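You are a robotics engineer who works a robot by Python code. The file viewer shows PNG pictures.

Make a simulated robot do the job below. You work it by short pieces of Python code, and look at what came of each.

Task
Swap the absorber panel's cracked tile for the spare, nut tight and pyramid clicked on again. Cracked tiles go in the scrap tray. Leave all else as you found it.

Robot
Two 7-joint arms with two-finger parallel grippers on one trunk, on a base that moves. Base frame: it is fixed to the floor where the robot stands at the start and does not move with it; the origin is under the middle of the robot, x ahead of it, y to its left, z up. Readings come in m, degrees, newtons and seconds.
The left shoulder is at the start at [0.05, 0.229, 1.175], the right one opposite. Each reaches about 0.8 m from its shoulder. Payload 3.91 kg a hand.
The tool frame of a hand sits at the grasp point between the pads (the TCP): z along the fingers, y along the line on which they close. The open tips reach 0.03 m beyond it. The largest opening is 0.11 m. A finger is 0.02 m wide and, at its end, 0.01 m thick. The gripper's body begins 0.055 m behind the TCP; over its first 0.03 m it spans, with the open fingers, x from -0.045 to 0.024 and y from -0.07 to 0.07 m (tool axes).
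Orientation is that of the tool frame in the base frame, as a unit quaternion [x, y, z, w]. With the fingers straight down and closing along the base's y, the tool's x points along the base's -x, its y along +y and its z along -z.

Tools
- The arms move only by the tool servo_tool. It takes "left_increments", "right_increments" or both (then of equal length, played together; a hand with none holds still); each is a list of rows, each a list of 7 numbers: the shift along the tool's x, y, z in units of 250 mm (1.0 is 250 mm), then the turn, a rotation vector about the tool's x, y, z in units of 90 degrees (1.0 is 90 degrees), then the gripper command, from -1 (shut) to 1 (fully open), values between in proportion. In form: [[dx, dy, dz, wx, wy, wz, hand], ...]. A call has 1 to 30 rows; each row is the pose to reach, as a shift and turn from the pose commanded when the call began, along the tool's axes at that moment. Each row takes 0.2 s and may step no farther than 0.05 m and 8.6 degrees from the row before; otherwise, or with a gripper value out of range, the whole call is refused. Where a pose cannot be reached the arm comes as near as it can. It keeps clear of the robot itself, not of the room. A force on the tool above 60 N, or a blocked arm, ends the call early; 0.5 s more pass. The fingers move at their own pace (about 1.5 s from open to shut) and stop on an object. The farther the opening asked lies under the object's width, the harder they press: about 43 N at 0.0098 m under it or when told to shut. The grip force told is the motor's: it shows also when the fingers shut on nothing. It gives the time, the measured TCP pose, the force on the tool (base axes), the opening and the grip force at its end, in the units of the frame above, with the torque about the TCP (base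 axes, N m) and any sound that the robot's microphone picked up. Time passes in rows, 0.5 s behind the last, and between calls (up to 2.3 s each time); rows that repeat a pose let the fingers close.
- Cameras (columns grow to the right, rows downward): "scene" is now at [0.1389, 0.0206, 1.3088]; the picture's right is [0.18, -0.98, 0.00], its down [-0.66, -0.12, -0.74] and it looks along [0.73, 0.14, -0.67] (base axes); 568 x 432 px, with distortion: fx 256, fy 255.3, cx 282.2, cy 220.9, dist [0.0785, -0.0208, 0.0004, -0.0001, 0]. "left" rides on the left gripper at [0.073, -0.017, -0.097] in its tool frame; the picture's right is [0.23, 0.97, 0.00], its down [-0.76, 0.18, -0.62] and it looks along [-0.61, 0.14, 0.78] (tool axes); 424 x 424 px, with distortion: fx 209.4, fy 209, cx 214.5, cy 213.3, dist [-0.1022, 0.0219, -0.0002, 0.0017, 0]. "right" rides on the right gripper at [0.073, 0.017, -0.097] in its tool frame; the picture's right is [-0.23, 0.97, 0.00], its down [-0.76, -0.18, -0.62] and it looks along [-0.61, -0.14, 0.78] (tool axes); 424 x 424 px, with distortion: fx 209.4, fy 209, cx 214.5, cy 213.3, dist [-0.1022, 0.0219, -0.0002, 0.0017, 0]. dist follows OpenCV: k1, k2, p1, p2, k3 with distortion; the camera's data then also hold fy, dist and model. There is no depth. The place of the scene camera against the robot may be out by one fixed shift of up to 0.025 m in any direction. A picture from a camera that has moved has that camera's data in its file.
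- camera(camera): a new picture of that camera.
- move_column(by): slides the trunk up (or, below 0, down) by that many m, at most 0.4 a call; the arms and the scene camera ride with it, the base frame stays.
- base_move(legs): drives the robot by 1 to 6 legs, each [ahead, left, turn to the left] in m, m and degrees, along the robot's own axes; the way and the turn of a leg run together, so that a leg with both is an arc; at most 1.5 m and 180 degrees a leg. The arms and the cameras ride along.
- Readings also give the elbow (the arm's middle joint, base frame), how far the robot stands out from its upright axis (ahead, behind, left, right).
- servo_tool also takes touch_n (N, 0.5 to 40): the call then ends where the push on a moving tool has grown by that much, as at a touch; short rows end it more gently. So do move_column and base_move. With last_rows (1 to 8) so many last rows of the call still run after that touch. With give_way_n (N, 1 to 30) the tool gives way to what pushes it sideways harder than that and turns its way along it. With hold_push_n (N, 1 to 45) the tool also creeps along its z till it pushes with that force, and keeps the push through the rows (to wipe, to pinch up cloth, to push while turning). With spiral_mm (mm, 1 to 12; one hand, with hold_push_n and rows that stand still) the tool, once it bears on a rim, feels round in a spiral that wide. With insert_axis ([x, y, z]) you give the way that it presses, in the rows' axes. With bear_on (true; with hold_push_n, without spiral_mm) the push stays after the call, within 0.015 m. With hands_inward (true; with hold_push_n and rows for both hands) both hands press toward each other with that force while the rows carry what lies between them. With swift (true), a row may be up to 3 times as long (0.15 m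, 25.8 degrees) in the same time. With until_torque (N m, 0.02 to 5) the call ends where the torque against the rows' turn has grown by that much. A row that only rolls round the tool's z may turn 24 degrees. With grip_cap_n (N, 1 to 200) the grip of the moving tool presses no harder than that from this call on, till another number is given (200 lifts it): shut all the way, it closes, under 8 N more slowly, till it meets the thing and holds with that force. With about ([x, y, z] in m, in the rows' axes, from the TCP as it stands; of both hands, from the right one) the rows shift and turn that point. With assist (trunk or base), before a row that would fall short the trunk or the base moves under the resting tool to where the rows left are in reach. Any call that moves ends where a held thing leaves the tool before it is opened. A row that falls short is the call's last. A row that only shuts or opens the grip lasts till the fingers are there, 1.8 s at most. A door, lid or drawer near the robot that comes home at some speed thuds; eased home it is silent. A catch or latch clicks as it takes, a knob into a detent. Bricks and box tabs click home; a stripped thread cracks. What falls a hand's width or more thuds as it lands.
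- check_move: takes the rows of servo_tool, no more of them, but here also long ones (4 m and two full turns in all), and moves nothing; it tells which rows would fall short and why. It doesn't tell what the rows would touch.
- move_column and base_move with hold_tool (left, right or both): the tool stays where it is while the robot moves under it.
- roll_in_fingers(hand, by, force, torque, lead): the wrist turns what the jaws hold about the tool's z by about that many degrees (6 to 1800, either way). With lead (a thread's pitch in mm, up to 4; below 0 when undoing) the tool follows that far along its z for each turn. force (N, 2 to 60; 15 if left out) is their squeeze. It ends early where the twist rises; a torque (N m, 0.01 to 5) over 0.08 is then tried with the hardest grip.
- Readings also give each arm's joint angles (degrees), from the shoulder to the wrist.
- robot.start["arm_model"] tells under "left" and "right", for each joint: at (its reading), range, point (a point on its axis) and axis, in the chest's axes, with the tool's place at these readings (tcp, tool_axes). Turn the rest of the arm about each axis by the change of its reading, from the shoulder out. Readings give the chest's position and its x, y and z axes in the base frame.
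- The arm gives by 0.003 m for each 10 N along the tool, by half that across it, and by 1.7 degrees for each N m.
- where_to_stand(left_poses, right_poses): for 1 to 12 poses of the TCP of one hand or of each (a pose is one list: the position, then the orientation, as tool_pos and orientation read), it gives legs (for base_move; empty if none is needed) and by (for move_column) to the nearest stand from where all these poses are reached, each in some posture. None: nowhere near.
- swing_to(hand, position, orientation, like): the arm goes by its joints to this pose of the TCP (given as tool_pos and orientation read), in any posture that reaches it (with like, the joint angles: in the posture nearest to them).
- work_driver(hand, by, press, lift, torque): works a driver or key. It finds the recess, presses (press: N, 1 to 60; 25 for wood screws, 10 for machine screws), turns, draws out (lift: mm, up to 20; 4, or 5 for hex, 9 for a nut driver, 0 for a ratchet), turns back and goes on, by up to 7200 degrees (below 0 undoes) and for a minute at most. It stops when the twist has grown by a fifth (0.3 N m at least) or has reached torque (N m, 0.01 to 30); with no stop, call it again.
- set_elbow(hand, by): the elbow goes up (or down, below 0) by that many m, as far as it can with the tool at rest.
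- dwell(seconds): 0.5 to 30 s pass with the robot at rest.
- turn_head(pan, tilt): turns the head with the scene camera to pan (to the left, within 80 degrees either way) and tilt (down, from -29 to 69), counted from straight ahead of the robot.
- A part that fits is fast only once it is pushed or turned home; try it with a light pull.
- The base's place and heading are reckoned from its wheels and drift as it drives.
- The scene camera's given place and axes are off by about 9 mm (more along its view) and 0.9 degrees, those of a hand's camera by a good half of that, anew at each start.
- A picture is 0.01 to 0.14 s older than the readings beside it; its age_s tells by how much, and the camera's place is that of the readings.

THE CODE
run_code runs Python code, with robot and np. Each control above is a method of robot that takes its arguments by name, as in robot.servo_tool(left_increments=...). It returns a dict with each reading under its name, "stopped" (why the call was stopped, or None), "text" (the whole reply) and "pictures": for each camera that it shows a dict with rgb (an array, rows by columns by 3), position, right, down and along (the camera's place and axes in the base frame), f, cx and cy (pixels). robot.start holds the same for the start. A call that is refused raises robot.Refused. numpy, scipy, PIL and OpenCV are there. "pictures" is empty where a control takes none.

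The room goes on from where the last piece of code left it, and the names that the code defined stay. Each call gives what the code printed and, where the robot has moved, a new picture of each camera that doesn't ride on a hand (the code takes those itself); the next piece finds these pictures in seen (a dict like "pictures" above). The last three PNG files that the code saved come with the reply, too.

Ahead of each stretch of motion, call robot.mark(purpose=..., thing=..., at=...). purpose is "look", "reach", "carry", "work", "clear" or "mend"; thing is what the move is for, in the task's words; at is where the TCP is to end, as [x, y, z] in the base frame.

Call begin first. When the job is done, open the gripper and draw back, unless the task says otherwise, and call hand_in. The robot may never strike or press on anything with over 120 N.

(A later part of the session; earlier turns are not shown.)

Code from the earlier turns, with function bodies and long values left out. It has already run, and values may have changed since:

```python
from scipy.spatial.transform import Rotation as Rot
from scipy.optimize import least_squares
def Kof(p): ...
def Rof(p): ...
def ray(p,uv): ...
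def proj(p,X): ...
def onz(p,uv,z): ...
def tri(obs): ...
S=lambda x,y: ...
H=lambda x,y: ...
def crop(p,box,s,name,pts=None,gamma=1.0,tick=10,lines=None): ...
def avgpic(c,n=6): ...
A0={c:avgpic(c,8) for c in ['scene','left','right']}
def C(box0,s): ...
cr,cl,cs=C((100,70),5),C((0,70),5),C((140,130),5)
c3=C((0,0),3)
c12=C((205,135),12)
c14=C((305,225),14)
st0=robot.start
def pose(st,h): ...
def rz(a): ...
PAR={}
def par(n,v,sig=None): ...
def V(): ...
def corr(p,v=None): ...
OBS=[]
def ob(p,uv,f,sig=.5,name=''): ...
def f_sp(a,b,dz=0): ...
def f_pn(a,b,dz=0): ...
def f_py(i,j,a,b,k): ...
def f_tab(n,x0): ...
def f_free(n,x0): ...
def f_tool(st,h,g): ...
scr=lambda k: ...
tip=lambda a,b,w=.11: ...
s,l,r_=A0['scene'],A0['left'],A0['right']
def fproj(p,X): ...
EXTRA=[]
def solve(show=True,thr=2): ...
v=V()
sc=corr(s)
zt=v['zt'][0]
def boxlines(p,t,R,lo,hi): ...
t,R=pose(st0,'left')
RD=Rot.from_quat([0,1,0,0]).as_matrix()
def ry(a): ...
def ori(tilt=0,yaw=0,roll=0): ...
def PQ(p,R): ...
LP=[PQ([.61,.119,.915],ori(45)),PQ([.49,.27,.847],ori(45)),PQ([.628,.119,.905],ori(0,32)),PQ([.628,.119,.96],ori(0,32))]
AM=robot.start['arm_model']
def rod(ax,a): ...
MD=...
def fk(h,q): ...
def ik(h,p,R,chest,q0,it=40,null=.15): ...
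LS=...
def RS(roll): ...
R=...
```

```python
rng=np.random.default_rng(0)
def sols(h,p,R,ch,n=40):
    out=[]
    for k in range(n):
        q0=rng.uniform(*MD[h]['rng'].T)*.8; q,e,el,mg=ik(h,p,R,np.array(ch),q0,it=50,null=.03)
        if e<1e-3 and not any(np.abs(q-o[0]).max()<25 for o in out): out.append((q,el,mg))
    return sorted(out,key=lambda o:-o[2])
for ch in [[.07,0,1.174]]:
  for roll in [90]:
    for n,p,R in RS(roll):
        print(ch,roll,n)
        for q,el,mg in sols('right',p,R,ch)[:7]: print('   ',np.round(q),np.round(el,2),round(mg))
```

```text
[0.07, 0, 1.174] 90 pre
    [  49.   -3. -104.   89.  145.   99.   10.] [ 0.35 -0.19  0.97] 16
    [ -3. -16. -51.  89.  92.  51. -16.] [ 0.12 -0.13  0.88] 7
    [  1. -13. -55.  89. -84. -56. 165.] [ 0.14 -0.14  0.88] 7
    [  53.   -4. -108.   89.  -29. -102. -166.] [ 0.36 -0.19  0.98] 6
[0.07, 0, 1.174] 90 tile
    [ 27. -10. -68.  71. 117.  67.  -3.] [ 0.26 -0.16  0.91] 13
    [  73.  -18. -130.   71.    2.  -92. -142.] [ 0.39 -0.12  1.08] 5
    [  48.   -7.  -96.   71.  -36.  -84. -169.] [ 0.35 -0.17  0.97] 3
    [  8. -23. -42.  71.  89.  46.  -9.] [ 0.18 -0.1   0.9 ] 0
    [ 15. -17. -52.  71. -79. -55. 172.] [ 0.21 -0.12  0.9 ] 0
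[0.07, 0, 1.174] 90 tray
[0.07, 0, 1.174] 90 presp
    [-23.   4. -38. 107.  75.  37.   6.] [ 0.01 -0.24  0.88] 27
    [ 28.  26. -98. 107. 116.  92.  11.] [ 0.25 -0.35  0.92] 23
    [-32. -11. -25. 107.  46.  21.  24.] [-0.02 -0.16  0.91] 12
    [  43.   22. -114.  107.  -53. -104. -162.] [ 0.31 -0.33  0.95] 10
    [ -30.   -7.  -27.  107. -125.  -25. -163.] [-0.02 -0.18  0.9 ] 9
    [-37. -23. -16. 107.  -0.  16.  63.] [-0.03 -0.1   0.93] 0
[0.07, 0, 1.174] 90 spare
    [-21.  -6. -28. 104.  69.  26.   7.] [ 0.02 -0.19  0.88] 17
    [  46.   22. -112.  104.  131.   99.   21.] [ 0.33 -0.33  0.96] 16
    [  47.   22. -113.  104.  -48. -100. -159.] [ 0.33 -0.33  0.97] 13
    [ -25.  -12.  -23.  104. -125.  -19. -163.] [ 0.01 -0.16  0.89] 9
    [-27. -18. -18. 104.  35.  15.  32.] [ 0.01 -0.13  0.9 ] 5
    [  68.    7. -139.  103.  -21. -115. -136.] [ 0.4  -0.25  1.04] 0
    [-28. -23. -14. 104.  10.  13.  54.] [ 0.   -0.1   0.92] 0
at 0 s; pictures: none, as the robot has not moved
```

```python
def RS2(y): return [('presp',[.44,-.066,.845],ori(90,y,-90)),('spare',[.481,-.056,.845],ori(90,y,-90)),('pre',[.52,.09,.89],ori(85,y,-90)),('tile',[.575,.105,.878],ori(85,y,-90)),('tray',[.80,-.06,.89],ori(65,-28+y,-90))]
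for ch in [[.08,.0,1.174],[.08,.06,1.174],[.10,.06,1.174],[.12,.06,1.174],[.12,.1,1.174],[.08,.06,1.09],[.10,.06,1.09],[.10,.1,1.09]]:
    print('chest',ch)
    for h,L,q in [('left',LS,MD['left']['at']),('right',RS2(10),[0,20,-60,100,-80,-60,0])]:
        for n,p,R in L:
            q,e,el,mg=ik(h,p,R,np.array(ch),q); print('  ',h,n,np.round(q),round(e,3),np.round(el,2),round(mg))
```

```text
chest [0.08, 0.0, 1.174]
   left pyr [ 66.  37. -85. 110.  25. -76.  80.] 0.0 [0.37 0.4  1.07] 34
   left pyrup [ 71.  38. -83. 113.  31. -80.  78.] 0.0 [0.37 0.4  1.09] 31
   left park [ 48.  69. -88. 129.   5. -60.  87.] 0.0 [0.23 0.51 1.09] 15
   left nutup [ 85.  24. -86.  74.  85. -91.  82.] 0.0 [0.42 0.34 1.15] 24
   left nut [ 82.  23. -91.  72.  84. -83.  82.] 0.0 [0.42 0.33 1.13] 32
   right presp [ -3.  30. -63. 112. -84. -55.   7.] 0.0 [ 0.13 -0.37  0.9 ] 32
   right spare [  2.  26. -61. 107. -79. -52.   6.] 0.0 [ 0.15 -0.35  0.89] 37
   right pre [ 14.   1. -65.  95. -65. -58. -15.] 0.0 [ 0.21 -0.22  0.87] 24
   right tile [ 24.  -2. -67.  82. -61. -57.  -8.] 0.0 [ 0.26 -0.2   0.89] 21
   right tray [ 55.  -8. -51.  38. -27. -55. -12.] 0.0 [ 0.39 -0.17  1.01] 15
chest [0.08, 0.06, 1.174]
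   left pyr [ 69.  26. -89. 105.  25. -80.  84.] 0.0 [0.4  0.41 1.07] 35
   left pyrup [ 75.  27. -87. 107.  31. -83.  83.] 0.0 [0.41 0.41 1.1 ] 32
   left park [ 52.  57. -93. 129.   5. -72.  90.] 0.0 [0.27 0.54 1.06] 15
   left nutup [ 84.  15. -85.  68.  84. -91.  86.] 0.0 [0.43 0.35 1.15] 24
   left nut [ 82.  14. -91.  66.  84. -84.  85.] 0.0 [0.43 0.34 1.13] 31
   right presp [ -5.  40. -60. 116. -84. -54.  15.] 0.0 [ 0.12 -0.36  0.93] 28
   right spare [  0.  36. -58. 112. -79. -51.  13.] 0.0 [ 0.14 -0.34  0.91] 32
   right pre [ 10.  10. -61. 105. -62. -55. -16.] 0.0 [ 0.2  -0.21  0.87] 33
   right tile [ 18.   7. -61.  93. -60. -52. -11.] 0.0 [ 0.24 -0.19  0.88] 30
   right tray [ 50.   0. -44.  50. -26. -55. -20.] 0.0 [ 0.38 -0.16  0.98] 23
chest [0.1, 0.06, 1.174]
   left pyr [ 69.  27. -90. 109.  24. -82.  87.] 0.0 [0.42 0.41 1.07] 33
   left pyrup [ 75.  28. -89. 112.  31. -85.  86.] 0.0 [0.42 0.42 1.1 ] 30
   left park [ 51.  58. -94. 132.   2. -74.  92.] 0.0 [0.29 0.54 1.06] 12
   left nutup [ 85.  17. -86.  75.  84. -91.  90.] 0.0 [0.45 0.36 1.15] 24
   left nut [ 82.  17. -92.  73.  84. -83.  89.] 0.0 [0.45 0.36 1.13] 32
   right presp [ -7.  41. -61. 117. -86. -57.  15.] 0.0 [ 0.13 -0.36  0.93] 27
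   right spare [ -2.  38. -59. 114. -81. -53.  13.] 0.0 [ 0.15 -0.34  0.92] 30
   right pre [  8.  11. -62. 107. -65. -56. -16.] 0.0 [ 0.2  -0.21  0.87] 34
   right tile [ 16.   7. -61.  96. -61. -53. -12.] 0.0 [ 0.24 -0.19  0.88] 30
   right tray [ 45.   2. -42.  59. -27. -58. -22.] 0.0 [ 0.38 -0.17  0.97] 25
chest [0.12, 0.06, 1.174]
   left pyr [ 69.  28. -91. 113.  24. -85.  89.] 0.0 [0.43 0.42 1.07] 30
   left pyrup [ 76.  28. -91. 116.  31. -88.  89.] 0.0 [0.44 0.42 1.11] 27
   left park [ 50.  59. -96. 135.  -1. -76.  93.] 0.0 [0.3  0.55 1.06] 9
   left nutup [ 85.  19. -87.  81.  85. -91.  94.] 0.0 [0.47 0.37 1.15] 24
   left nut [ 82.  19. -93.  79.  84. -83.  93.] 0.0 [0.47 0.37 1.13] 32
   right presp [ -9.  42. -63. 118. -89. -59.  16.] 0.0 [ 0.14 -0.36  0.93] 26
   right spare [ -4.  39. -61. 115. -83. -55.  13.] 0.0 [ 0.16 -0.35  0.92] 29
   right pre [  5.  11. -63. 109. -67. -57. -17.] 0.0 [ 0.2  -0.21  0.87] 34
   right tile [ 13.   8. -61.  98. -63. -54. -13.] 0.0 [ 0.25 -0.19  0.87] 31
   right tray [ 41.   3. -41.  66. -28. -61. -24.] 0.0 [ 0.39 -0.17  0.95] 26
chest [0.12, 0.1, 1.174]
   left pyr [ 71.  20. -94. 108.  25. -86.  92.] 0.0 [0.45 0.42 1.08] 29
   left pyrup [ 79.  20. -93. 111.  32. -89.  93.] 0.0 [0.46 0.42 1.11] 26
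   left park [ 53.  50. -99. 134.   0. -83.  96.] 0.0 [0.34 0.55 1.04] 10
   left nutup [ 84.  13. -86.  76.  84. -91.  95.] 0.0 [0.48 0.38 1.15] 24
   left nut [ 82.  12. -93.  74.  84. -84.  95.] 0.0 [0.47 0.37 1.13] 31
   right presp [-11.  49. -61. 120. -89. -59.  22.] 0.0 [ 0.14 -0.35  0.96] 24
   right spare [ -5.  46. -59. 117. -84. -55.  20.] 0.0 [ 0.16 -0.34  0.95] 27
   right pre [  4.  18. -61. 114. -65. -56. -15.] 0.0 [ 0.2  -0.21  0.88] 30
   right tile [ 11.  14. -59. 104. -61. -52. -13.] 0.0 [ 0.24 -0.19  0.88] 37
   right tray [ 40.   8. -40.  70. -25. -59. -26.] 0.0 [ 0.38 -0.16  0.95] 31
chest [0.08, 0.06, 1.09]
   left pyr [ 82.  27. -89. 109.  38. -84.  84.] 0.0 [0.41 0.41 1.05] 31
   left pyrup [ 91.  27. -90. 109.  46. -84.  84.] 0.0 [0.41 0.41 1.09] 31
   left park [ 70.  61. -96. 139.  20. -78.  89.] 0.0 [0.29 0.55 1.03] 5
   left nutup [ 98.  14. -92.  67.  97. -93.  85.] 0.0 [0.43 0.35 1.13] 22
   left nut [ 94.  15. -96.  69.  96. -87.  86.] 0.0 [0.43 0.35 1.11] 28
   right presp [ -6.  43. -55. 132. -70. -55.  -3.] 0.0 [ 0.12 -0.37  0.85] 12
   right spare [  1.  39. -53. 128. -64. -52.  -6.] 0.0 [ 0.14 -0.35  0.84] 16
   right pre [ 16.   9. -60. 116. -50. -64. -31.] 0.0 [ 0.22 -0.2   0.8 ] 28
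   right tile [ 23.   6. -59. 105. -47. -60. -27.] 0.0 [ 0.26 -0.19  0.81] 29
   right tray [ 53.   2. -41.  61. -20. -64. -31.] 0.0 [ 0.39 -0.17  0.92] 25
chest [0.1, 0.06, 1.09]
   left pyr [ 83.  28. -90. 113.  38. -86.  87.] 0.0 [0.43 0.42 1.06] 29
   left pyrup [ 93.  28. -92. 114.  47. -86.  88.] 0.0 [0.43 0.42 1.1 ] 29
   left park [ 70.  62. -98. 142.  18. -80.  91.] 0.0 [0.3  0.55 1.03] 2
   left nutup [ 99.  17. -92.  74.  98. -93.  89.] 0.0 [0.45 0.36 1.13] 22
   left nut [ 95.  17. -97.  75.  96. -86.  90.] 0.0 [0.45 0.36 1.11] 29
   right presp [ -8.  44. -57. 134. -74. -56.  -2.] 0.0 [ 0.13 -0.37  0.86] 10
   right spare [ -2.  40. -55. 130. -67. -54.  -5.] 0.0 [ 0.15 -0.35  0.84] 14
   right pre [ 12.   9. -61. 119. -53. -65. -32.] 0.0 [ 0.23 -0.2   0.79] 25
   right tile [ 20.   6. -60. 108. -49. -61. -28.] 0.0 [ 0.26 -0.19  0.8 ] 29
   right tray [ 49.   3. -39.  69. -21. -68. -33.] 0.0 [ 0.4  -0.17  0.9 ] 26
chest [0.1, 0.1, 1.09]
   left pyr [ 85.  20. -93. 108.  40. -87.  91.] 0.0 [0.45 0.42 1.07] 28
   left pyrup [ 95.  20. -94. 109.  48. -86.  91.] 0.0 [0.45 0.42 1.11] 29
   left park [  74.   51. -102.  141.   19.  -87.   97.] 0.0 [0.35 0.56 1.03] 3
   left nutup [ 98.  10. -92.  69.  98. -93.  91.] 0.0 [0.46 0.36 1.13] 22
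   left nut [ 95.  11. -96.  70.  96. -86.  91.] 0.0 [0.46 0.37 1.11] 29
   right presp [-10.  53. -54. 136. -75. -56.   7.] 0.0 [ 0.13 -0.37  0.89] 8
   right spare [ -3.  49. -52. 132. -67. -53.   2.] 0.0 [ 0.15 -0.35  0.87] 12
   right pre [ 12.  16. -59. 125. -50. -64. -31.] 0.0 [ 0.22 -0.2   0.8 ] 19
   right tile [ 18.  13. -57. 113. -46. -59. -29.] 0.0 [ 0.26 -0.18  0.8 ] 31
   right tray [ 48.   8. -37.  73. -18. -66. -35.] 0.0 [ 0.39 -0.16  0.89] 31
at 0 s; pictures: none, as the robot has not moved
```

```python
robot.mark(purpose='reach',thing='pyramid on the cracked tile',at=[.509,.362,1.132])
st=robot.base_move(legs=[[.10,.06,0]])
print(st['text'])
def pic(c,n=4):
    p=avgpic(c,n); p['cam']=c; return p
A1={c:pic(c) for c in ['scene','left','right']}; st1=st
crop(A1['right'],(100,40,424,270),5,'r.png',gamma=.8)
crop(A1['left'],(0,40,300,280),5,'l.png',gamma=.8)
crop(A1['scene'],(150,130,480,380),5,'s.png',gamma=.7)
```

```text
clock: 1.5
left_tool_pos: [0.5077, 0.3632, 1.1318]
left_orientation: [0.0, 1.0, 0.0, 0.0]
left_force: [0.9, 0.1, 0.3]
left_torque: [0.0, 0.02, 0.0]
left_opening: 0.11
left_finger_force: 0.0
left_joint angles: [92.7, 61.1, -65.5, 107.1, 99.8, -115.2, 48.5]
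left_elbow: [0.3152, 0.5528, 1.1906]
right_tool_pos: [0.5138, 0.0241, 1.1374]
right_orientation: [0.0, 1.0, 0.0, 0.0]
right_force: [-0.4, 0.6, -0.4]
right_torque: [-0.01, -0.01, 0.01]
right_opening: 0.1099
right_finger_force: 0.0
right_joint angles: [95.3, 17.4, -68.2, 95.3, -82.3, 112.7, -99.6]
right_elbow: [0.4505, -0.2435, 1.2074]
trunk travel left (down, up): [-0.395, 0.108]
robot x, y, heading: [0.0986, 0.0602, 0.2]
stands out: [0.46, 0.295, 0.561, 0.368]
chest position: [0.0996, 0.0606, 1.174]
chest axes: [[1.0, -0.0004, -0.0005], [0.0004, 1.0, -0.0002], [0.0005, 0.0002, 1.0]]
head pan, tilt: [10.6, 42.1]
at 2 s; pictures: scene, r.png, l.png, s.png
```

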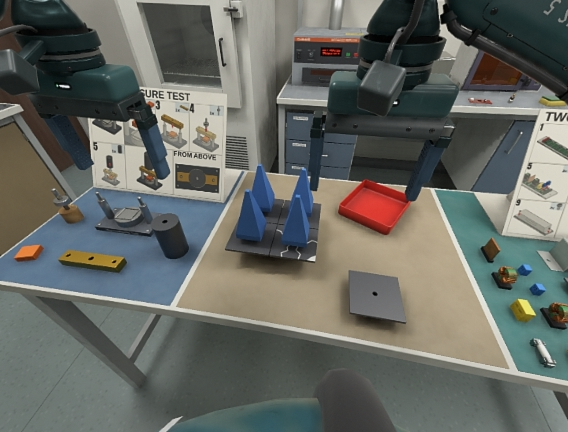

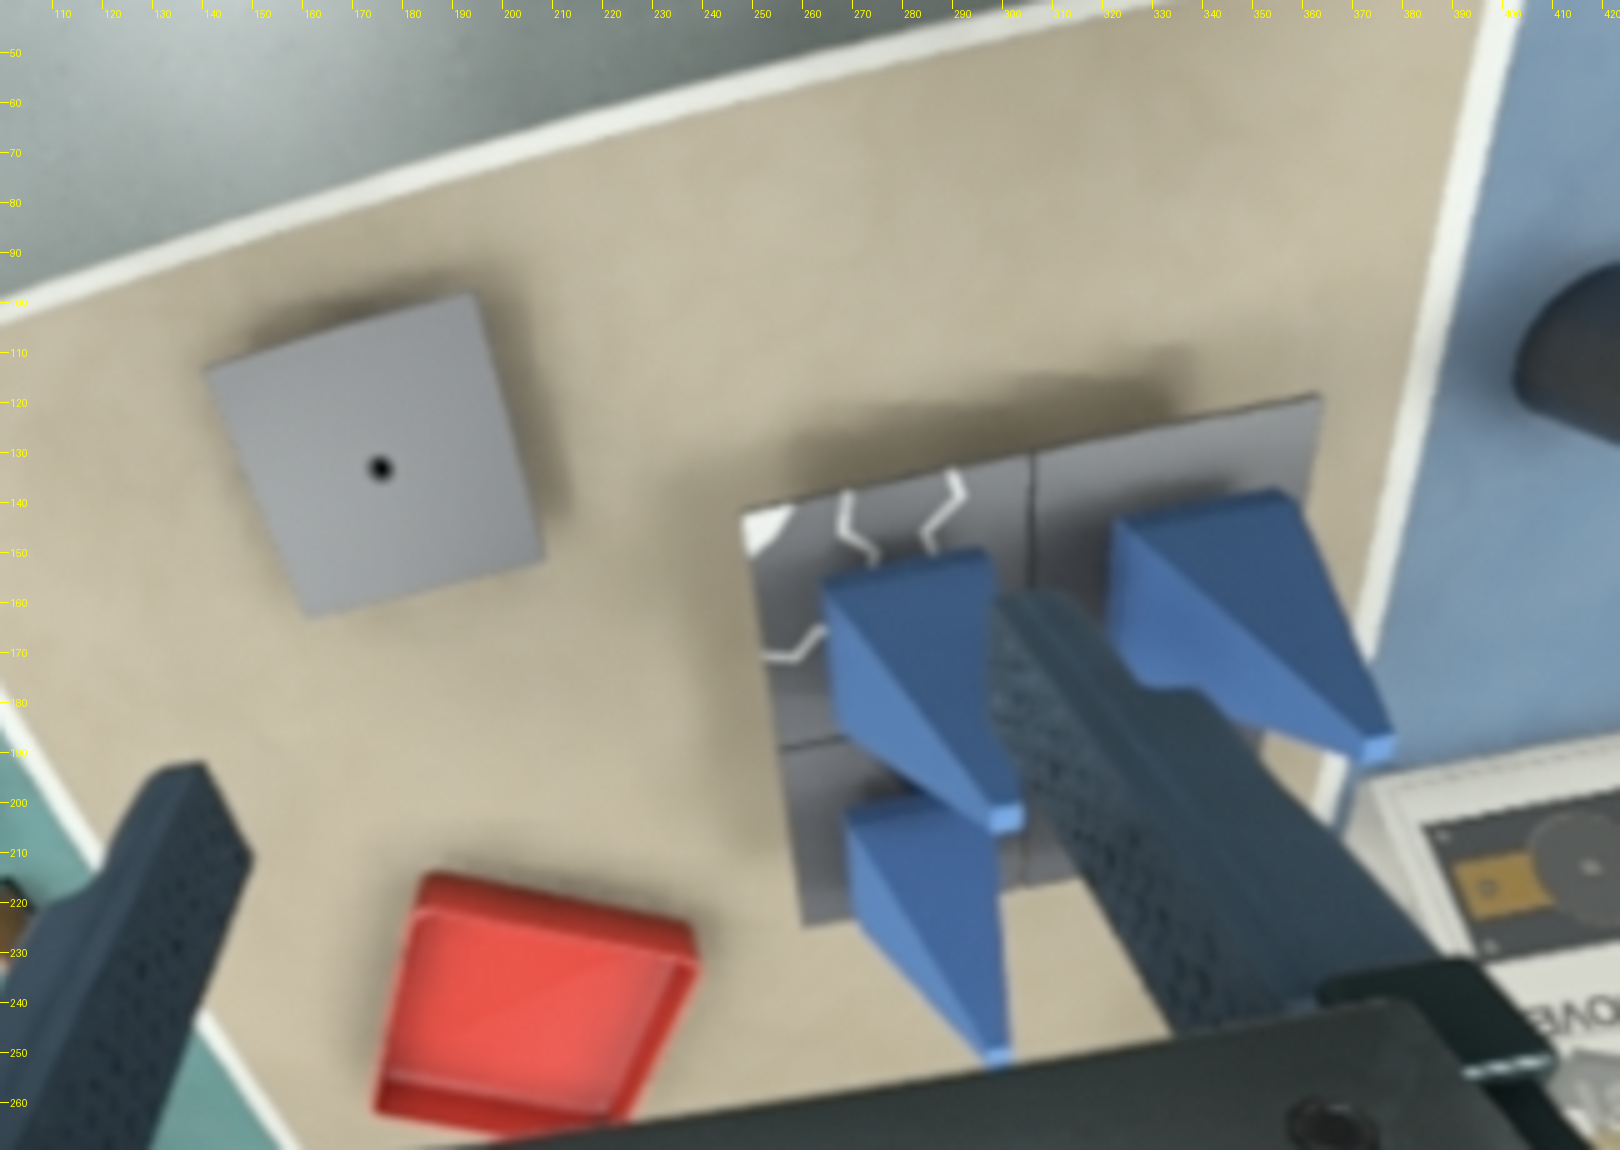

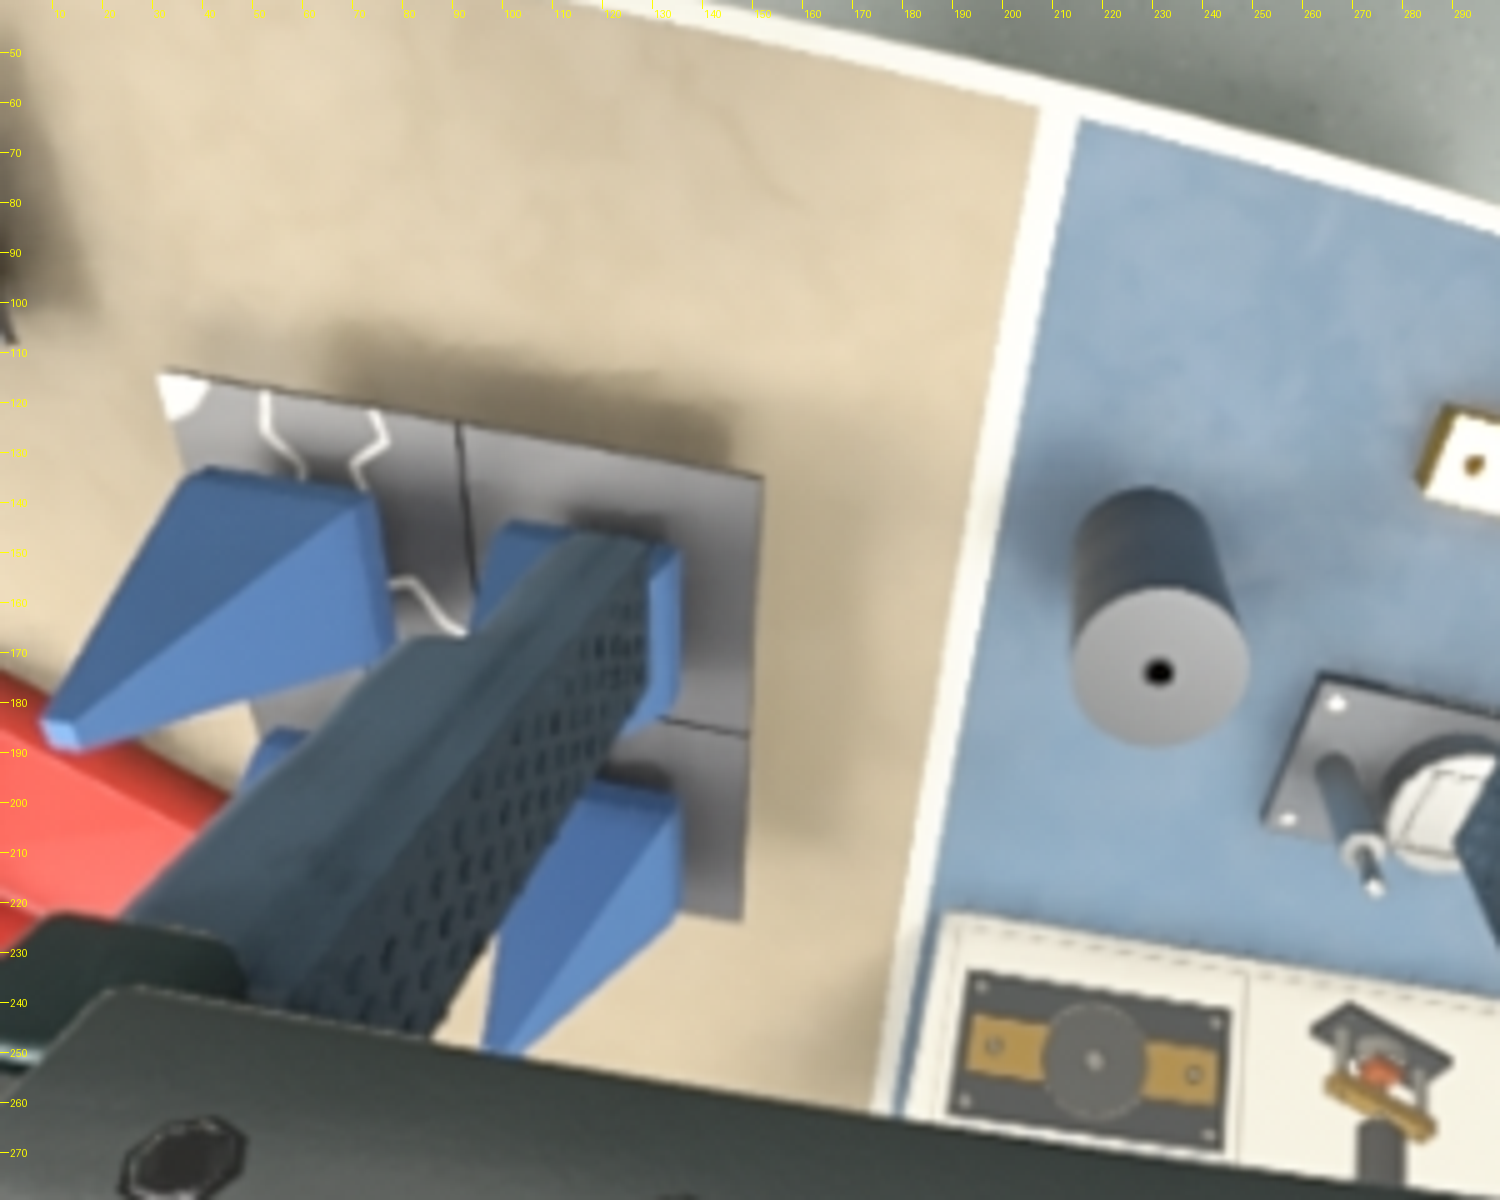

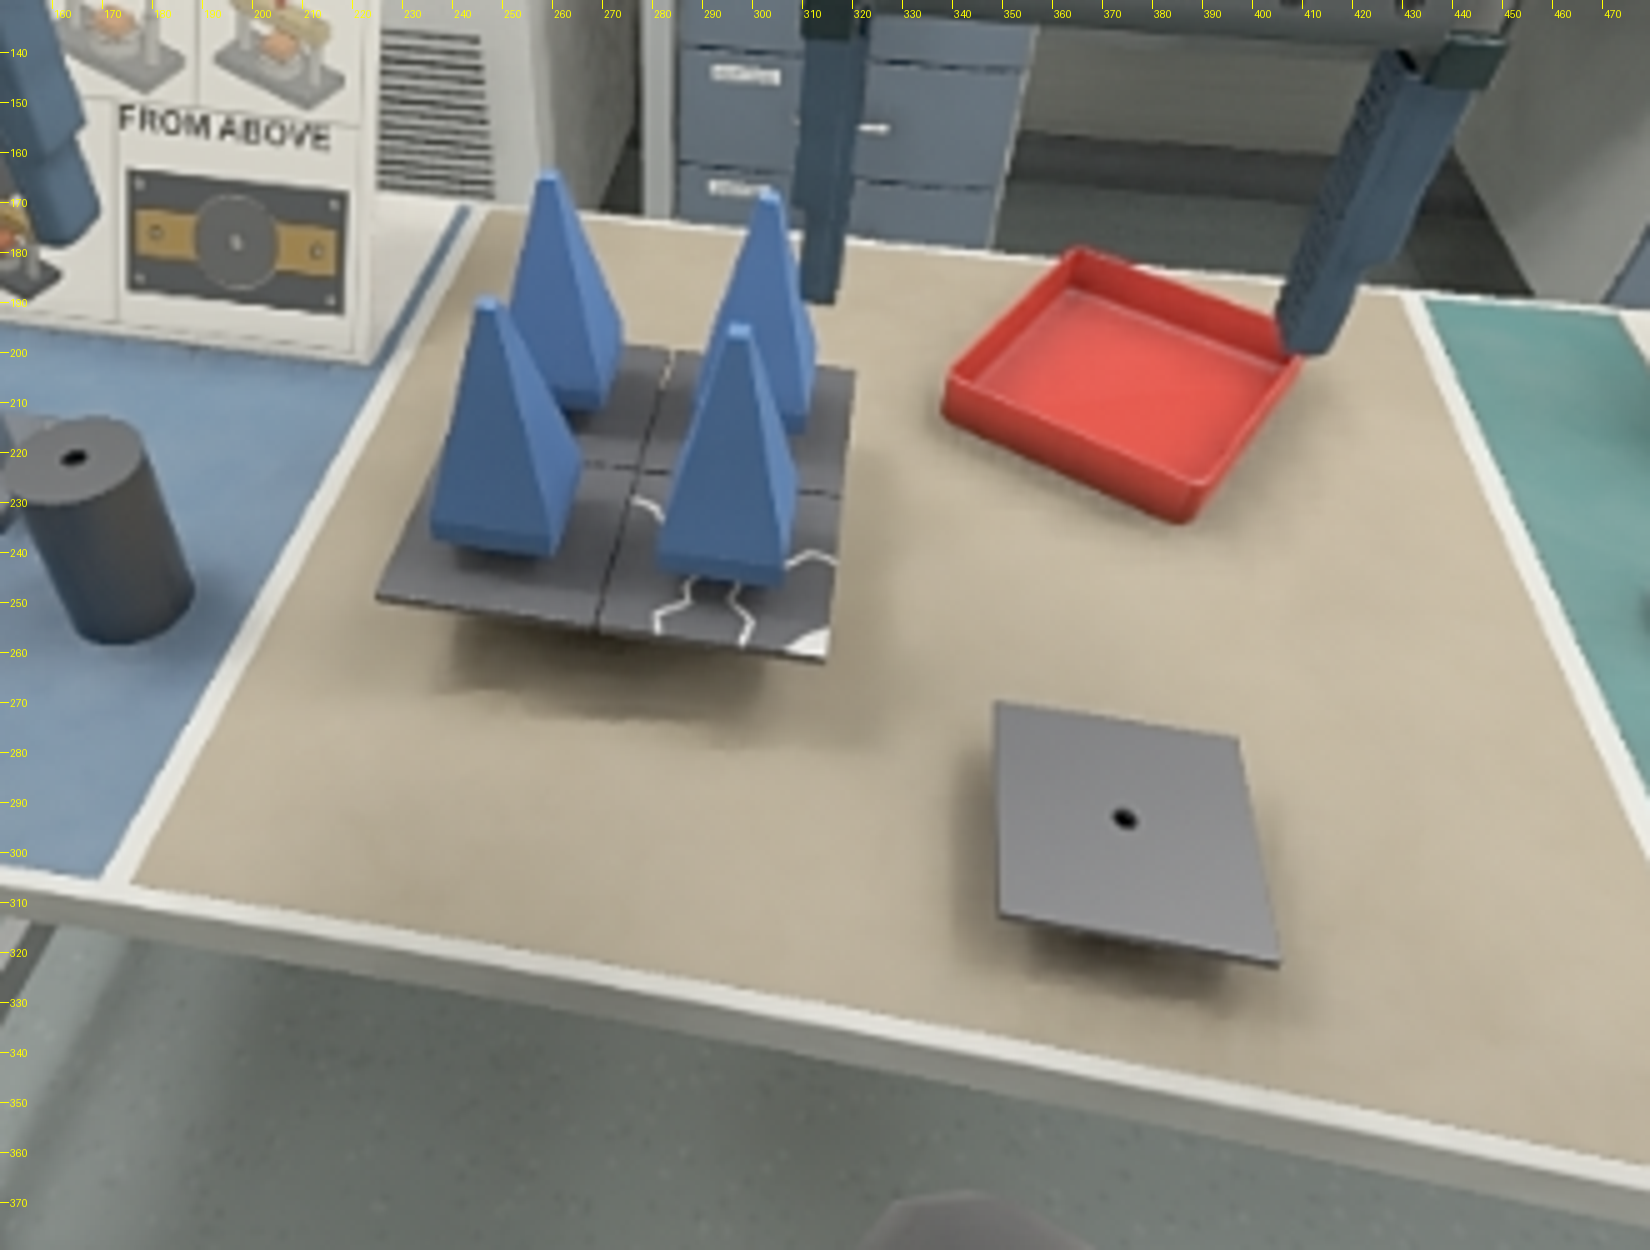

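```python
par('drift',[0,0,0],[.003,.003,.3])
for c in A0: A0[c]['old']=True
NP=[0]
def reg(p,sp=.0006,sr=.001):
    NP[0]+=1; n='n%d'%NP[0]; par(n,np.zeros(6),[sp]*3+[sr]*3); p['n']=n; return p
def corr(p,v=None):
    v=v or V(); e=v[p['cam']]+(v[p['n']] if 'n' in p else 0); R=Rof(p); q=dict(p)
    pos=np.array(p['position'])+R@e[:3]; a=np.linalg.norm(e[3:])+1e-12; R2=R@rod(e[3:]/a,a)
    if p.get('old'):
        D=rod([0,0,1],np.radians(v['drift'][2])); pos=D@pos+np.r_[v['drift'][:2],0]; R2=D@R2
    q['position']=pos; q['right'],q['down'],q['along']=R2.T; return q
# tool features do not drift
T0={c:{k:x for k,x in A0[c].items() if k!='old'} for c in A0}
for c in T0: reg(T0[c],.0008,.001)
for c in A0: reg(A0[c]); reg(A1[c])
OBS[:]=[(T0[p['cam']] if n in('scr','tip') else p,uv,f,sg,n) for p,uv,f,sg,n in OBS]
cr,cl,cs=C((100,40),5),C((0,40),5),C((150,130),5); s,l,r_=A1['scene'],A1['left'],A1['right']
for p,uv,f,n in [(s,cs(1125,819),f_sp(0,0),'hole'),(r_,cr(380.5,468),f_sp(0,0),'hole'),
 (s,cs(1000,911),f_sp(-1,1),'sNL'),(s,cs(996,701),f_sp(1,1),'sFL'),(s,cs(1239,738),f_sp(1,-1),'sFR'),(s,cs(1281,962),f_sp(-1,-1),'sNR'),
 (r_,cr(472,290),f_sp(-1,1),'sNL'),(r_,cr(544,560),f_sp(1,1),'sFL'),(r_,cr(306,619),f_sp(1,-1),'sFR'),(r_,cr(201,372),f_sp(-1,-1),'sNR'),
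 (s,cs(375,594),f_pn(-1,1),'pNL'),(s,cs(826,657),f_pn(-1,-1),'pNR'),(s,cs(856,369),f_pn(1,-1),'pFR'),(s,cs(596,625),f_pn(-1,0),'pNM'),(s,cs(639,469),f_pn(0,0),'pC'),(s,cs(672,350),f_pn(1,0),'pFM'),
 (r_,cr(740,514),f_pn(-1,-1),'pNR'),(r_,cr(1323,395),f_pn(-1,1),'pNL'),(r_,cr(803,927),f_pn(1,-1),'pFR'),(r_,cr(778,749),f_pn(0,-1),'pMR'),(r_,cr(1033,454),f_pn(-1,0),'pNM'),
 (l,cl(764,479),f_pn(-1,1),'pNL'),(l,cl(742,922),f_pn(1,1),'pFL'),(l,cl(457,424),f_pn(-1,0),'pNM'),(l,cl(155,371),f_pn(-1,-1),'pNR'),(l,cl(750,735),f_pn(0,1),'pML'),
 (s,cs(129,884),f_tab('tA',0),'tA'),(l,cl(1040,106),f_tab('tA',0),'tA'),(s,cs(101,879),f_tab('tB',0),'tB'),(l,cl(1080,116),f_tab('tB',0),'tB'),
 (s,cs(74,458),f_free('cyl',0),'cyl'),(l,cl(1159,672),f_free('cyl',0),'cyl'),
 (s,cs(487,302),f_py(-1,1,0,0,3),'tipNL'),(s,cs(739,330),f_py(-1,-1,0,0,3),'tipNR'),(s,cs(548,175),f_py(1,1,0,0,3),'tipFL'),(s,cs(770,197),f_py(1,-1,0,0,3),'tipFR'),
 (r_,cr(1006,817),f_py(-1,-1,0,0,3),'tipNR'),(r_,cr(1378,747),f_py(-1,1,0,0,3),'tipNL'),(r_,cr(996,1058),f_py(1,-1,0,0,3),'tipFR'),(l,cl(60,734),f_py(-1,-1,0,0,3),'tipNR'),
 (s,cs(658,571),f_py(-1,-1,-1,1,1),'b'),(s,cs(783,588),f_py(-1,-1,-1,-1,1),'b'),(s,cs(553,558),f_py(-1,1,-1,-1,1),'b'),(s,cs(433,541),f_py(-1,1,-1,1,1),'b'),
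 (r_,cr(821,578),f_py(-1,-1,-1,-1,1),'b'),(r_,cr(986,546),f_py(-1,-1,-1,1,1),'b'),(r_,cr(1110,520),f_py(-1,1,-1,-1,1),'b'),(r_,cr(1285,487),f_py(-1,1,-1,1,1),'b'),
 (l,cl(205,465),f_py(-1,-1,-1,-1,1),'b'),(l,cl(376,493),f_py(-1,-1,-1,1,1),'b'),(l,cl(358,505),f_py(-1,-1,-1,1,2),'c'),(l,cl(185,477),f_py(-1,-1,-1,-1,2),'c'),
 (s,cs(236,242),f_free('po',[.77,.45,.86]),'po'),(l,cl(1095,1060),f_free('po',0),'po'),(r_,cr(1591,867),f_free('po',0),'po'),(A0['scene'],C((140,130),5)(265,152),f_free('po',0),'po')]:
    ob(p,uv,f,.7 if n in 'bc' else .4,n)
SH=['zt','T','gap','spare','panel','pyr','left','right','scene','drift','tip']
solve(show=SH)
v=V(); print('stud',f_py(-1,-1,0,0,1)(v)); print(st['left_orientation'],A1['left']['position'],A1['left']['along'])
```

```text
scene [ 0.0027  0.0137 -0.0098 -0.0014  0.0033 -0.0034] +- [0.0014 0.0014 0.0014 0.0026 0.0029 0.0021]
left [-0.0028  0.0002  0.0131 -0.0048  0.0045  0.0006] +- [0.0008 0.001  0.0013 0.0025 0.0029 0.0023]
right [-0.0014 -0.0022 -0.003  -0.0041  0.0015 -0.0017] +- [0.0008 0.001  0.0013 0.0025 0.0025 0.0023]
zt [0.8187] +- [0.0024]
T [0.0996] +- [0.0005]
spare [ 0.5402 -0.0564  0.8476  0.4256] +- [0.0015 0.0012 0.0024 0.2364]
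panel [0.6773 0.1699 0.8736 0.5843] +- [0.0016 0.0009 0.0022 0.1781]
gap [0.002] +- [0.0004]
tip [0.0092 0.0299] +- [0.0004 0.0007]
pyr [0.0282 0.0169 0.0287 0.1307] +- [0.0003 0.0007 0.0008 0.0007]
drift [-0.0007  0.0002 -0.0228] +- [0.0009 0.0011 0.0828]
  res 130 right b [-1.4 -0.4]
cost 45.324803478483815 139
stud [0.627  0.1186 0.8905]
[0.0, 1.0, 0.0, 0.0] [0.4359 0.3445 1.228 ] [ 0.6063  0.1399 -0.7829]
at 2 s; pictures: none, as the robot has not moved
```

```python
from scipy.spatial.transform import Slerp
def gcmd(w): return float(np.clip(w/.055-1,-1,1))
GR={'left':1.,'right':1.}
def path(p0,R0,g0,wps,vmax=.035,wmax=7.5,n=None,smooth=.12,ease=True):
    Ps=[np.array(p0,float)];Rs=[R0];Gs=[g0]
    for w in wps:
        Ps.append(np.array(w[0],float));Rs.append(Rs[-1] if w[1] is None else w[1]);Gs.append(Gs[-1] if len(w)<3 or w[2] is None else w[2])
    seg=[max(np.linalg.norm(Ps[i+1]-Ps[i])/vmax,np.degrees(Rot.from_matrix(Rs[i].T@Rs[i+1]).magnitude())/wmax,1e-3) for i in range(len(wps))]
    tt=np.r_[0,np.cumsum(seg)]; N=400; u=np.linspace(0,tt[-1],N)
    Pd=np.array([np.interp(u,tt,np.array(Ps)[:,k]) for k in range(3)]).T; Gd=np.interp(u,tt,Gs)
    Wd=(Rot.from_matrix(R0).inv()*Slerp(tt,Rot.from_matrix(np.array(Rs)))(u)).as_rotvec()
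    k=int(N*smooth/2)
    if k>0 and len(wps)>1:
        sm=lambda A:np.array([np.convolve(np.pad(a,k,'reflect',reflect_type='odd'),np.ones(2*k+1)/(2*k+1),'valid') for a in A.T]).T
        Pd,Wd=sm(Pd),sm(Wd)
    n=n or max(2,int(np.ceil(tt[-1]))+(2 if ease else 0))
    w=np.ones(n)
    if ease and n>=5: w[[0,-1]]=.35;w[[1,-2]]=.75
    sidx=np.cumsum(w)/w.sum()*(N-1); I=lambda A,x:np.array([np.interp(x,np.arange(N),a) for a in np.atleast_2d(A.T)])
    return [(I(Pd,x),R0@Rot.from_rotvec(I(Wd,x)).as_matrix(),float(I(Gd,x)[0])) for x in sidx]
def torows(p0,R0,tr): return [[*map(float,R0.T@(p-p0)/.25),*map(float,Rot.from_matrix(R0.T@R).as_rotvec()/(np.pi/2)),float(np.clip(g,-1,1))] for p,R,g in tr]
def brief(st,hs=('left','right')):
    print('t',st['clock'],'stopped',st['stopped'],'chest',st['chest position'])
    for h in hs:
        R=pose(st,h)[1]; print(h,st[h+'_tool_pos'],'z',R[:,2],'y',R[:,1],'F',st[h+'_force'],'M',st[h+'_torque'],'open',st[h+'_opening'],st[h+'_finger_force'],'q',st[h+'_joint angles'],'el',st[h+'_elbow'])
    known=tuple(robot.start.keys())
    for ln in st['text'].split('\n'):
        if ln.split(':')[0] not in known: print('  >>',ln)
def go(h,wps,check=False,hold=0,kw={},**k):
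    global st
    p0,R0=pose(st,h); tr=path(p0,R0,GR[h],wps,**k); tr+=[tr[-1]]*hold; rows=torows(p0,R0,tr)
    if check: print(len(rows),robot.check_move(**{h+'_increments':rows})['text']); return tr
    st=robot.servo_tool(**{h+'_increments':rows},**kw); GR[h]=rows[-1][6]; brief(st,[h]); return tr
def handpts(h,w):
    sy=-1 if h=='left' else 1
    import itertools as it
    B=lambda xs,ys,zs:[list(q) for q in it.product(xs,ys,zs)]
    return np.array(B([-.01,.01],[-w/2-.01,w/2+.01],[.03])+B([-.01,.01],[-w/2-.015,w/2+.015],[.005,-.055])+B([-.025,.025],[-.057,.057],[-.055,-.103])+B([.06,.10],[sy*.002,sy*.036],[-.088,-.125])+B([-.045],[0],[-.07])+B([-.045,.045],[-.045,.045],[-.19]))
ch=np.array(st['chest position']); q0=np.array(st['right_joint angles'])
pW,RW=np.array([.45,-.05,.92]),ori(88,10,-90)
q1,e,el,mg=ik('right',pW,RW,ch,[10,35,-65,115,-80,-65,0],null=.02); print(q1,e,el,mg)
for u in np.linspace(0,1,11):
    t,R,pts,_=fk('right',q0+(q1-q0)*u); hp=t+ch+handpts('right',.11)@R.T; print(round(u,1),t+ch,R[:,2],'minz',hp[:,2].min().round(3),'maxy',hp[:,1].max().round(3))
p0,R0=pose(st,'right'); print(robot.check_move(right_increments=torows(p0,R0,[(pW,RW,1)]))['text'])
tr=[]
for u in np.linspace(0,1,27)[1:]:
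    t,R,pts,_=fk('right',q0+(q1-q0)*u); tr.append((t+ch,R,1))
print(robot.check_move(right_increments=torows(p0,R0,tr))['text'])
print(robot.where_to_stand(right_poses=[PQ(p,R) for n,p,R in RS2(10)]+[PQ(pW,RW)])['text'])
go('left',[([.54,.119,.93],ori(45),gcmd(.085))],check=True);
```

```text
[  2.1353  43.2558 -66.0637 131.9089 -68.6205 -62.5767  -3.0729] 6.188611567116872e-16 [ 0.1666 -0.3675  0.9361] 12.09108783130776
0.0 [0.5145 0.0252 1.1374] [ 0.0006 -0.0004 -1.    ] minz 1.107 maxy 0.095
0.1 [0.5035 0.0694 1.0874] [-0.1092  0.2958 -0.949 ] minz 1.04 maxy 0.141
0.2 [0.4874 0.1088 1.0561] [-0.1928  0.5653 -0.8021] minz 0.999 maxy 0.179
0.3 [0.4732 0.1386 1.0409] [-0.2155  0.7835 -0.5828] minz 0.986 maxy 0.201
0.4 [0.4656 0.1554 1.036 ] [-0.1556  0.9313 -0.3293] minz 0.995 maxy 0.204
0.5 [0.4663 0.1567 1.0345] [-0.01    0.9962 -0.0867] minz 0.996 maxy 0.189
0.6 [0.4734 0.1416 1.0293] [0.2048 0.9735 0.1021] minz 0.956 maxy 0.184
0.7 [0.482  0.1108 1.0154] [0.4552 0.8664 0.2053] minz 0.915 maxy 0.159
0.8 [0.4854 0.0664 0.9909] [0.6975 0.6855 0.2088] minz 0.89 maxy 0.111
0.9 [0.4765 0.0114 0.9574] [0.8862 0.4475 0.1197] minz 0.88 maxy 0.045
1.0 [ 0.45 -0.05  0.92] [ 0.9842  0.1735 -0.0349] minz 0.85 maxy -0.018
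right hand would fall short: row 1 (row 1: joint 3, 6 at its end (1 is at the shoulder); short by 0.043 m and 22.0 degrees; another posture of the arm reaches the last pose; with assist the robot looks for a place from which the rows are in reach)
right hand would fall short: row 20, 21, 22, 23, 24, 25, 26 (row 20: joint 2, 3, 5 at its end (1 is at the shoulder); short by 0.003 m and 44.0 degrees; another posture of the arm reaches the last pose; with assist the robot looks for a place from which the rows are in reach)
legs: [[0.075, 0.075, 0.0]]
by: 0.0
12 every row is in reach
at 2 s; pictures: scene
```

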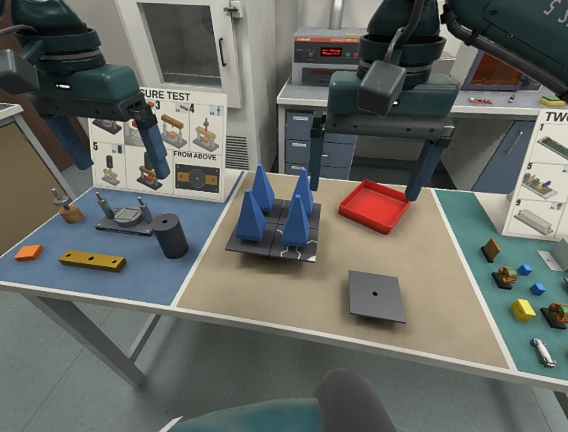

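```python
def wts(h,L): return robot.where_to_stand(**{h+'_poses':[PQ(p,R) for p,R in L]})['text'].replace('\n',' ')
for n,p,R in RS2(10)+[('W',pW,RW)]: print(n,wts('right',[(p,R)]))
for y in [0,15]:
  for n,p,R in RS2(y): print(y,n,wts('right',[(p,R)]))
for n,p,R in LS: print(n,wts('left',[(p,R)]))
```

```text
presp legs: [] by: 0.0
spare legs: [] by: 0.0
pre legs: [] by: 0.0
tile legs: [] by: 0.0
tray legs: [[0.075, 0.0, 0.0]] by: 0.0
W legs: [] by: 0.0
0 presp legs: [] by: 0.0
0 spare legs: [] by: 0.0
0 pre legs: [] by: 0.0
0 tile legs: [] by: 0.0
0 tray legs: [[0.075, 0.075, 0.0]] by: 0.0
15 presp legs: [] by: 0.0
15 spare legs: [] by: 0.0
15 pre legs: [] by: 0.0
15 tile legs: [] by: 0.0
15 tray legs: [[0.075, 0.0, 0.0]] by: 0.0
pyr legs: [] by: 0.0
pyrup legs: [] by: 0.0
park legs: [] by: 0.0
nutup legs: [[0.0, -0.075, 0.0]] by: 0.0
nut legs: [[0.075, 0.0, 0.0]] by: 0.0
at 2 s; pictures: scene
```

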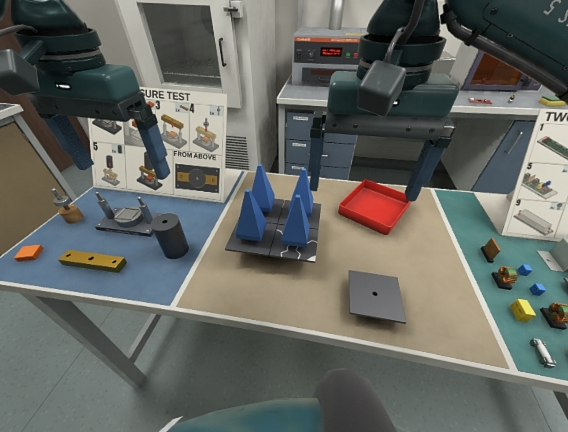

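```python
def chk(h,L):
    p0,R0=pose(st,h); return robot.check_move(**{h+'_increments':torows(p0,R0,[(np.array(p),R,GR[h]) for p,R in L])})['text']
for n,p,R in LS: print(n,chk('left',[(p,R)]))
print(chk('left',[(p,R) for n,p,R in LS]))
for p,R in [([.80,-.06,.89],ori(65,-18,-90)),([.78,-.06,.89],ori(65,-18,-90)),([.78,-.08,.89],ori(65,0,-90)),([.80,-.08,.89],ori(65,0,-90)),([.80,-.08,.89],ori(65,10,-90))]: print(chk('right',[(p,R)]),'|',wts('right',[(p,R)]))
v=V(); sc=corr(A1['scene']); rc=corr(A1['right']); zt=v['zt'][0]
for n,a,b in [('near',(1193,489),(417,909)),('left',(946,378),(700,966)),('right',(1306,352),(372,1112))]: print(n,tri([(sc,cs(*a)),(rc,cr(*b))]))
for h in [.025,.03]:
    Q=np.array([onz(sc,cs(*uv),zt+h) for uv in [(1196,493),(941,378),(1074,242),(1316,338)]]); print(h,Q[:,:2].round(3).tolist(),np.linalg.norm(Q-np.roll(Q,1,0),axis=1),Q.mean(0))
    print([onz(rc,cr(*uv),zt+h) for uv in [(414,905),(704,963),(369,1114)]])
print([onz(sc,cs(*uv),zt) for uv in [(1188,528),(937,411)]],[onz(rc,cr(*uv),zt) for uv in [(423,868),(693,923)]])
```

```text
pyr every row is in reach
pyrup every row is in reach
park every row is in reach
nutup every row is in reach
nut every row is in reach
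every row is in reach
every row is in reach | legs: [[0.075, 0.0, 0.0]] by: 0.0
every row is in reach | legs: [[0.075, 0.0, 0.0]] by: 0.0
right hand would fall short: row 1 (row 1: joint 3, 5 at its end (1 is at the shoulder); short by 0.006 m and 2.0 degrees; another posture of the arm reaches the last pose; with assist the robot looks for a place from which the rows are in reach) | legs: [] by: -0.1
every row is in reach | legs: [[0.075, 0.0, 0.0]] by: 0.0
right hand would fall short: row 1 (row 1: joint 5 at its end (1 is at the shoulder); short by 0.028 m and 9.0 degrees; another posture of the arm reaches the last pose; with assist the robot looks for a place from which the rows are in reach) | legs: [[0.075, 0.0, 0.0]] by: 0.0
near (array([ 0.7503, -0.1097,  0.844 ]), [[1.0, -0.1], [0.9, -0.4]])
left (array([0.8291, 0.0181, 0.836 ]), [[0.0, 0.0], [0.1, -0.0]])
right (array([ 0.9435, -0.2102,  0.8031]), [[1.2, -0.5], [0.9, -0.7]])
0.025 [[0.747, -0.109], [0.819, 0.022], [0.978, -0.059], [0.897, -0.191]] [0.1716 0.1489 0.1788 0.1556] [ 0.8603 -0.0842  0.8437]
[array([ 0.7484, -0.1129,  0.8437]), array([0.8199, 0.0207, 0.8437]), array([ 0.8999, -0.1928,  0.8437])]
0.03 [[0.741, -0.107], [0.812, 0.022], [0.97, -0.057], [0.89, -0.188]] [0.1697 0.1473 0.1768 0.1539] [ 0.8534 -0.0824  0.8487]
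[array([ 0.7444, -0.1109,  0.8487]), array([0.815 , 0.021 , 0.8487]), array([ 0.894 , -0.1898,  0.8487])]
[array([ 0.7468, -0.1113,  0.8187]), array([0.8192, 0.0205, 0.8187])] [array([ 0.7455, -0.1102,  0.8187]), array([0.8137, 0.0181, 0.8187])]
at 2 s; pictures: scene
```

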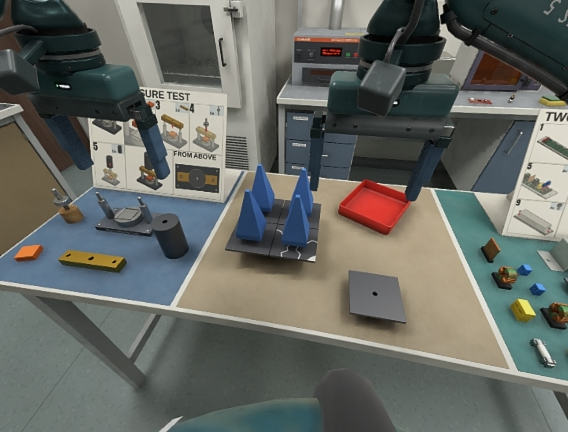

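```python
pW,RW=np.array([.445,-.05,.93]),ori(88,10,-90)
q1,e,el,mg=ik('right',pW,RW,ch,[2,38,-62,130,-70,-60,0],null=.02); print(q1,el)
robot.mark(purpose='reach',thing='cracked tile',at=pW.tolist())
st=robot.swing_to(hand='right',position=pW.tolist(),orientation=PQ(pW,RW)[3:],like=[float(x) for x in q1]); brief(st,['right']); print(st['right_orientation'])
if st['stopped'] is None:
    robot.mark(purpose='reach',thing='pyramid',at=[.54,.118,.925])
    go('left',[([.54,.118,.925],ori(45,.5),gcmd(.082))])
A2={c:pic(c) for c in ['scene','left','right']}; st2=st
crop(A2['right'],(0,0,424,424),3,'r.png',gamma=.8,tick=20)
crop(A2['left'],(0,0,424,424),3,'l.png',gamma=.8,tick=20)
```

```text
[ -0.9219  42.6395 -63.2328 134.1542 -68.456  -61.2904  -5.8908] [ 0.1548 -0.3652  0.9337]
t 5.9 stopped None chest [0.0997, 0.0608, 1.1736]
right [0.4451, -0.0496, 0.9301] z [ 0.9841  0.1733 -0.0397] y [-0.04   -0.0015 -0.9992] F [0.6, 0.5, -0.1] M [-0.02, -0.02, 0.03] open 0.1099 0.1 q [0.2, 42.8, -64.4, 134.2, -67.9, -62.2, -5.6] el [0.1596, -0.3653, 0.9337]
[0.551, -0.465, 0.444, -0.532]
t 8.7 stopped None chest [0.0997, 0.0607, 1.1736]
left [0.5418, 0.115, 0.9231] z [ 0.7074  0.0101 -0.7068] y [-0.0134  0.9999  0.0009] F [0.1, 0.4, -0.6] M [0.02, -0.06, 0.03] open 0.0821 0.1 q [72.6, 27.3, -96.8, 121.8, 24.3, -92.1, 97.9] el [0.4217, 0.4126, 1.0859]
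  >> left joints allow a turn about the tool's z of: [320.0, -140.0]
at 9 s; pictures: scene, r.png, l.png
```

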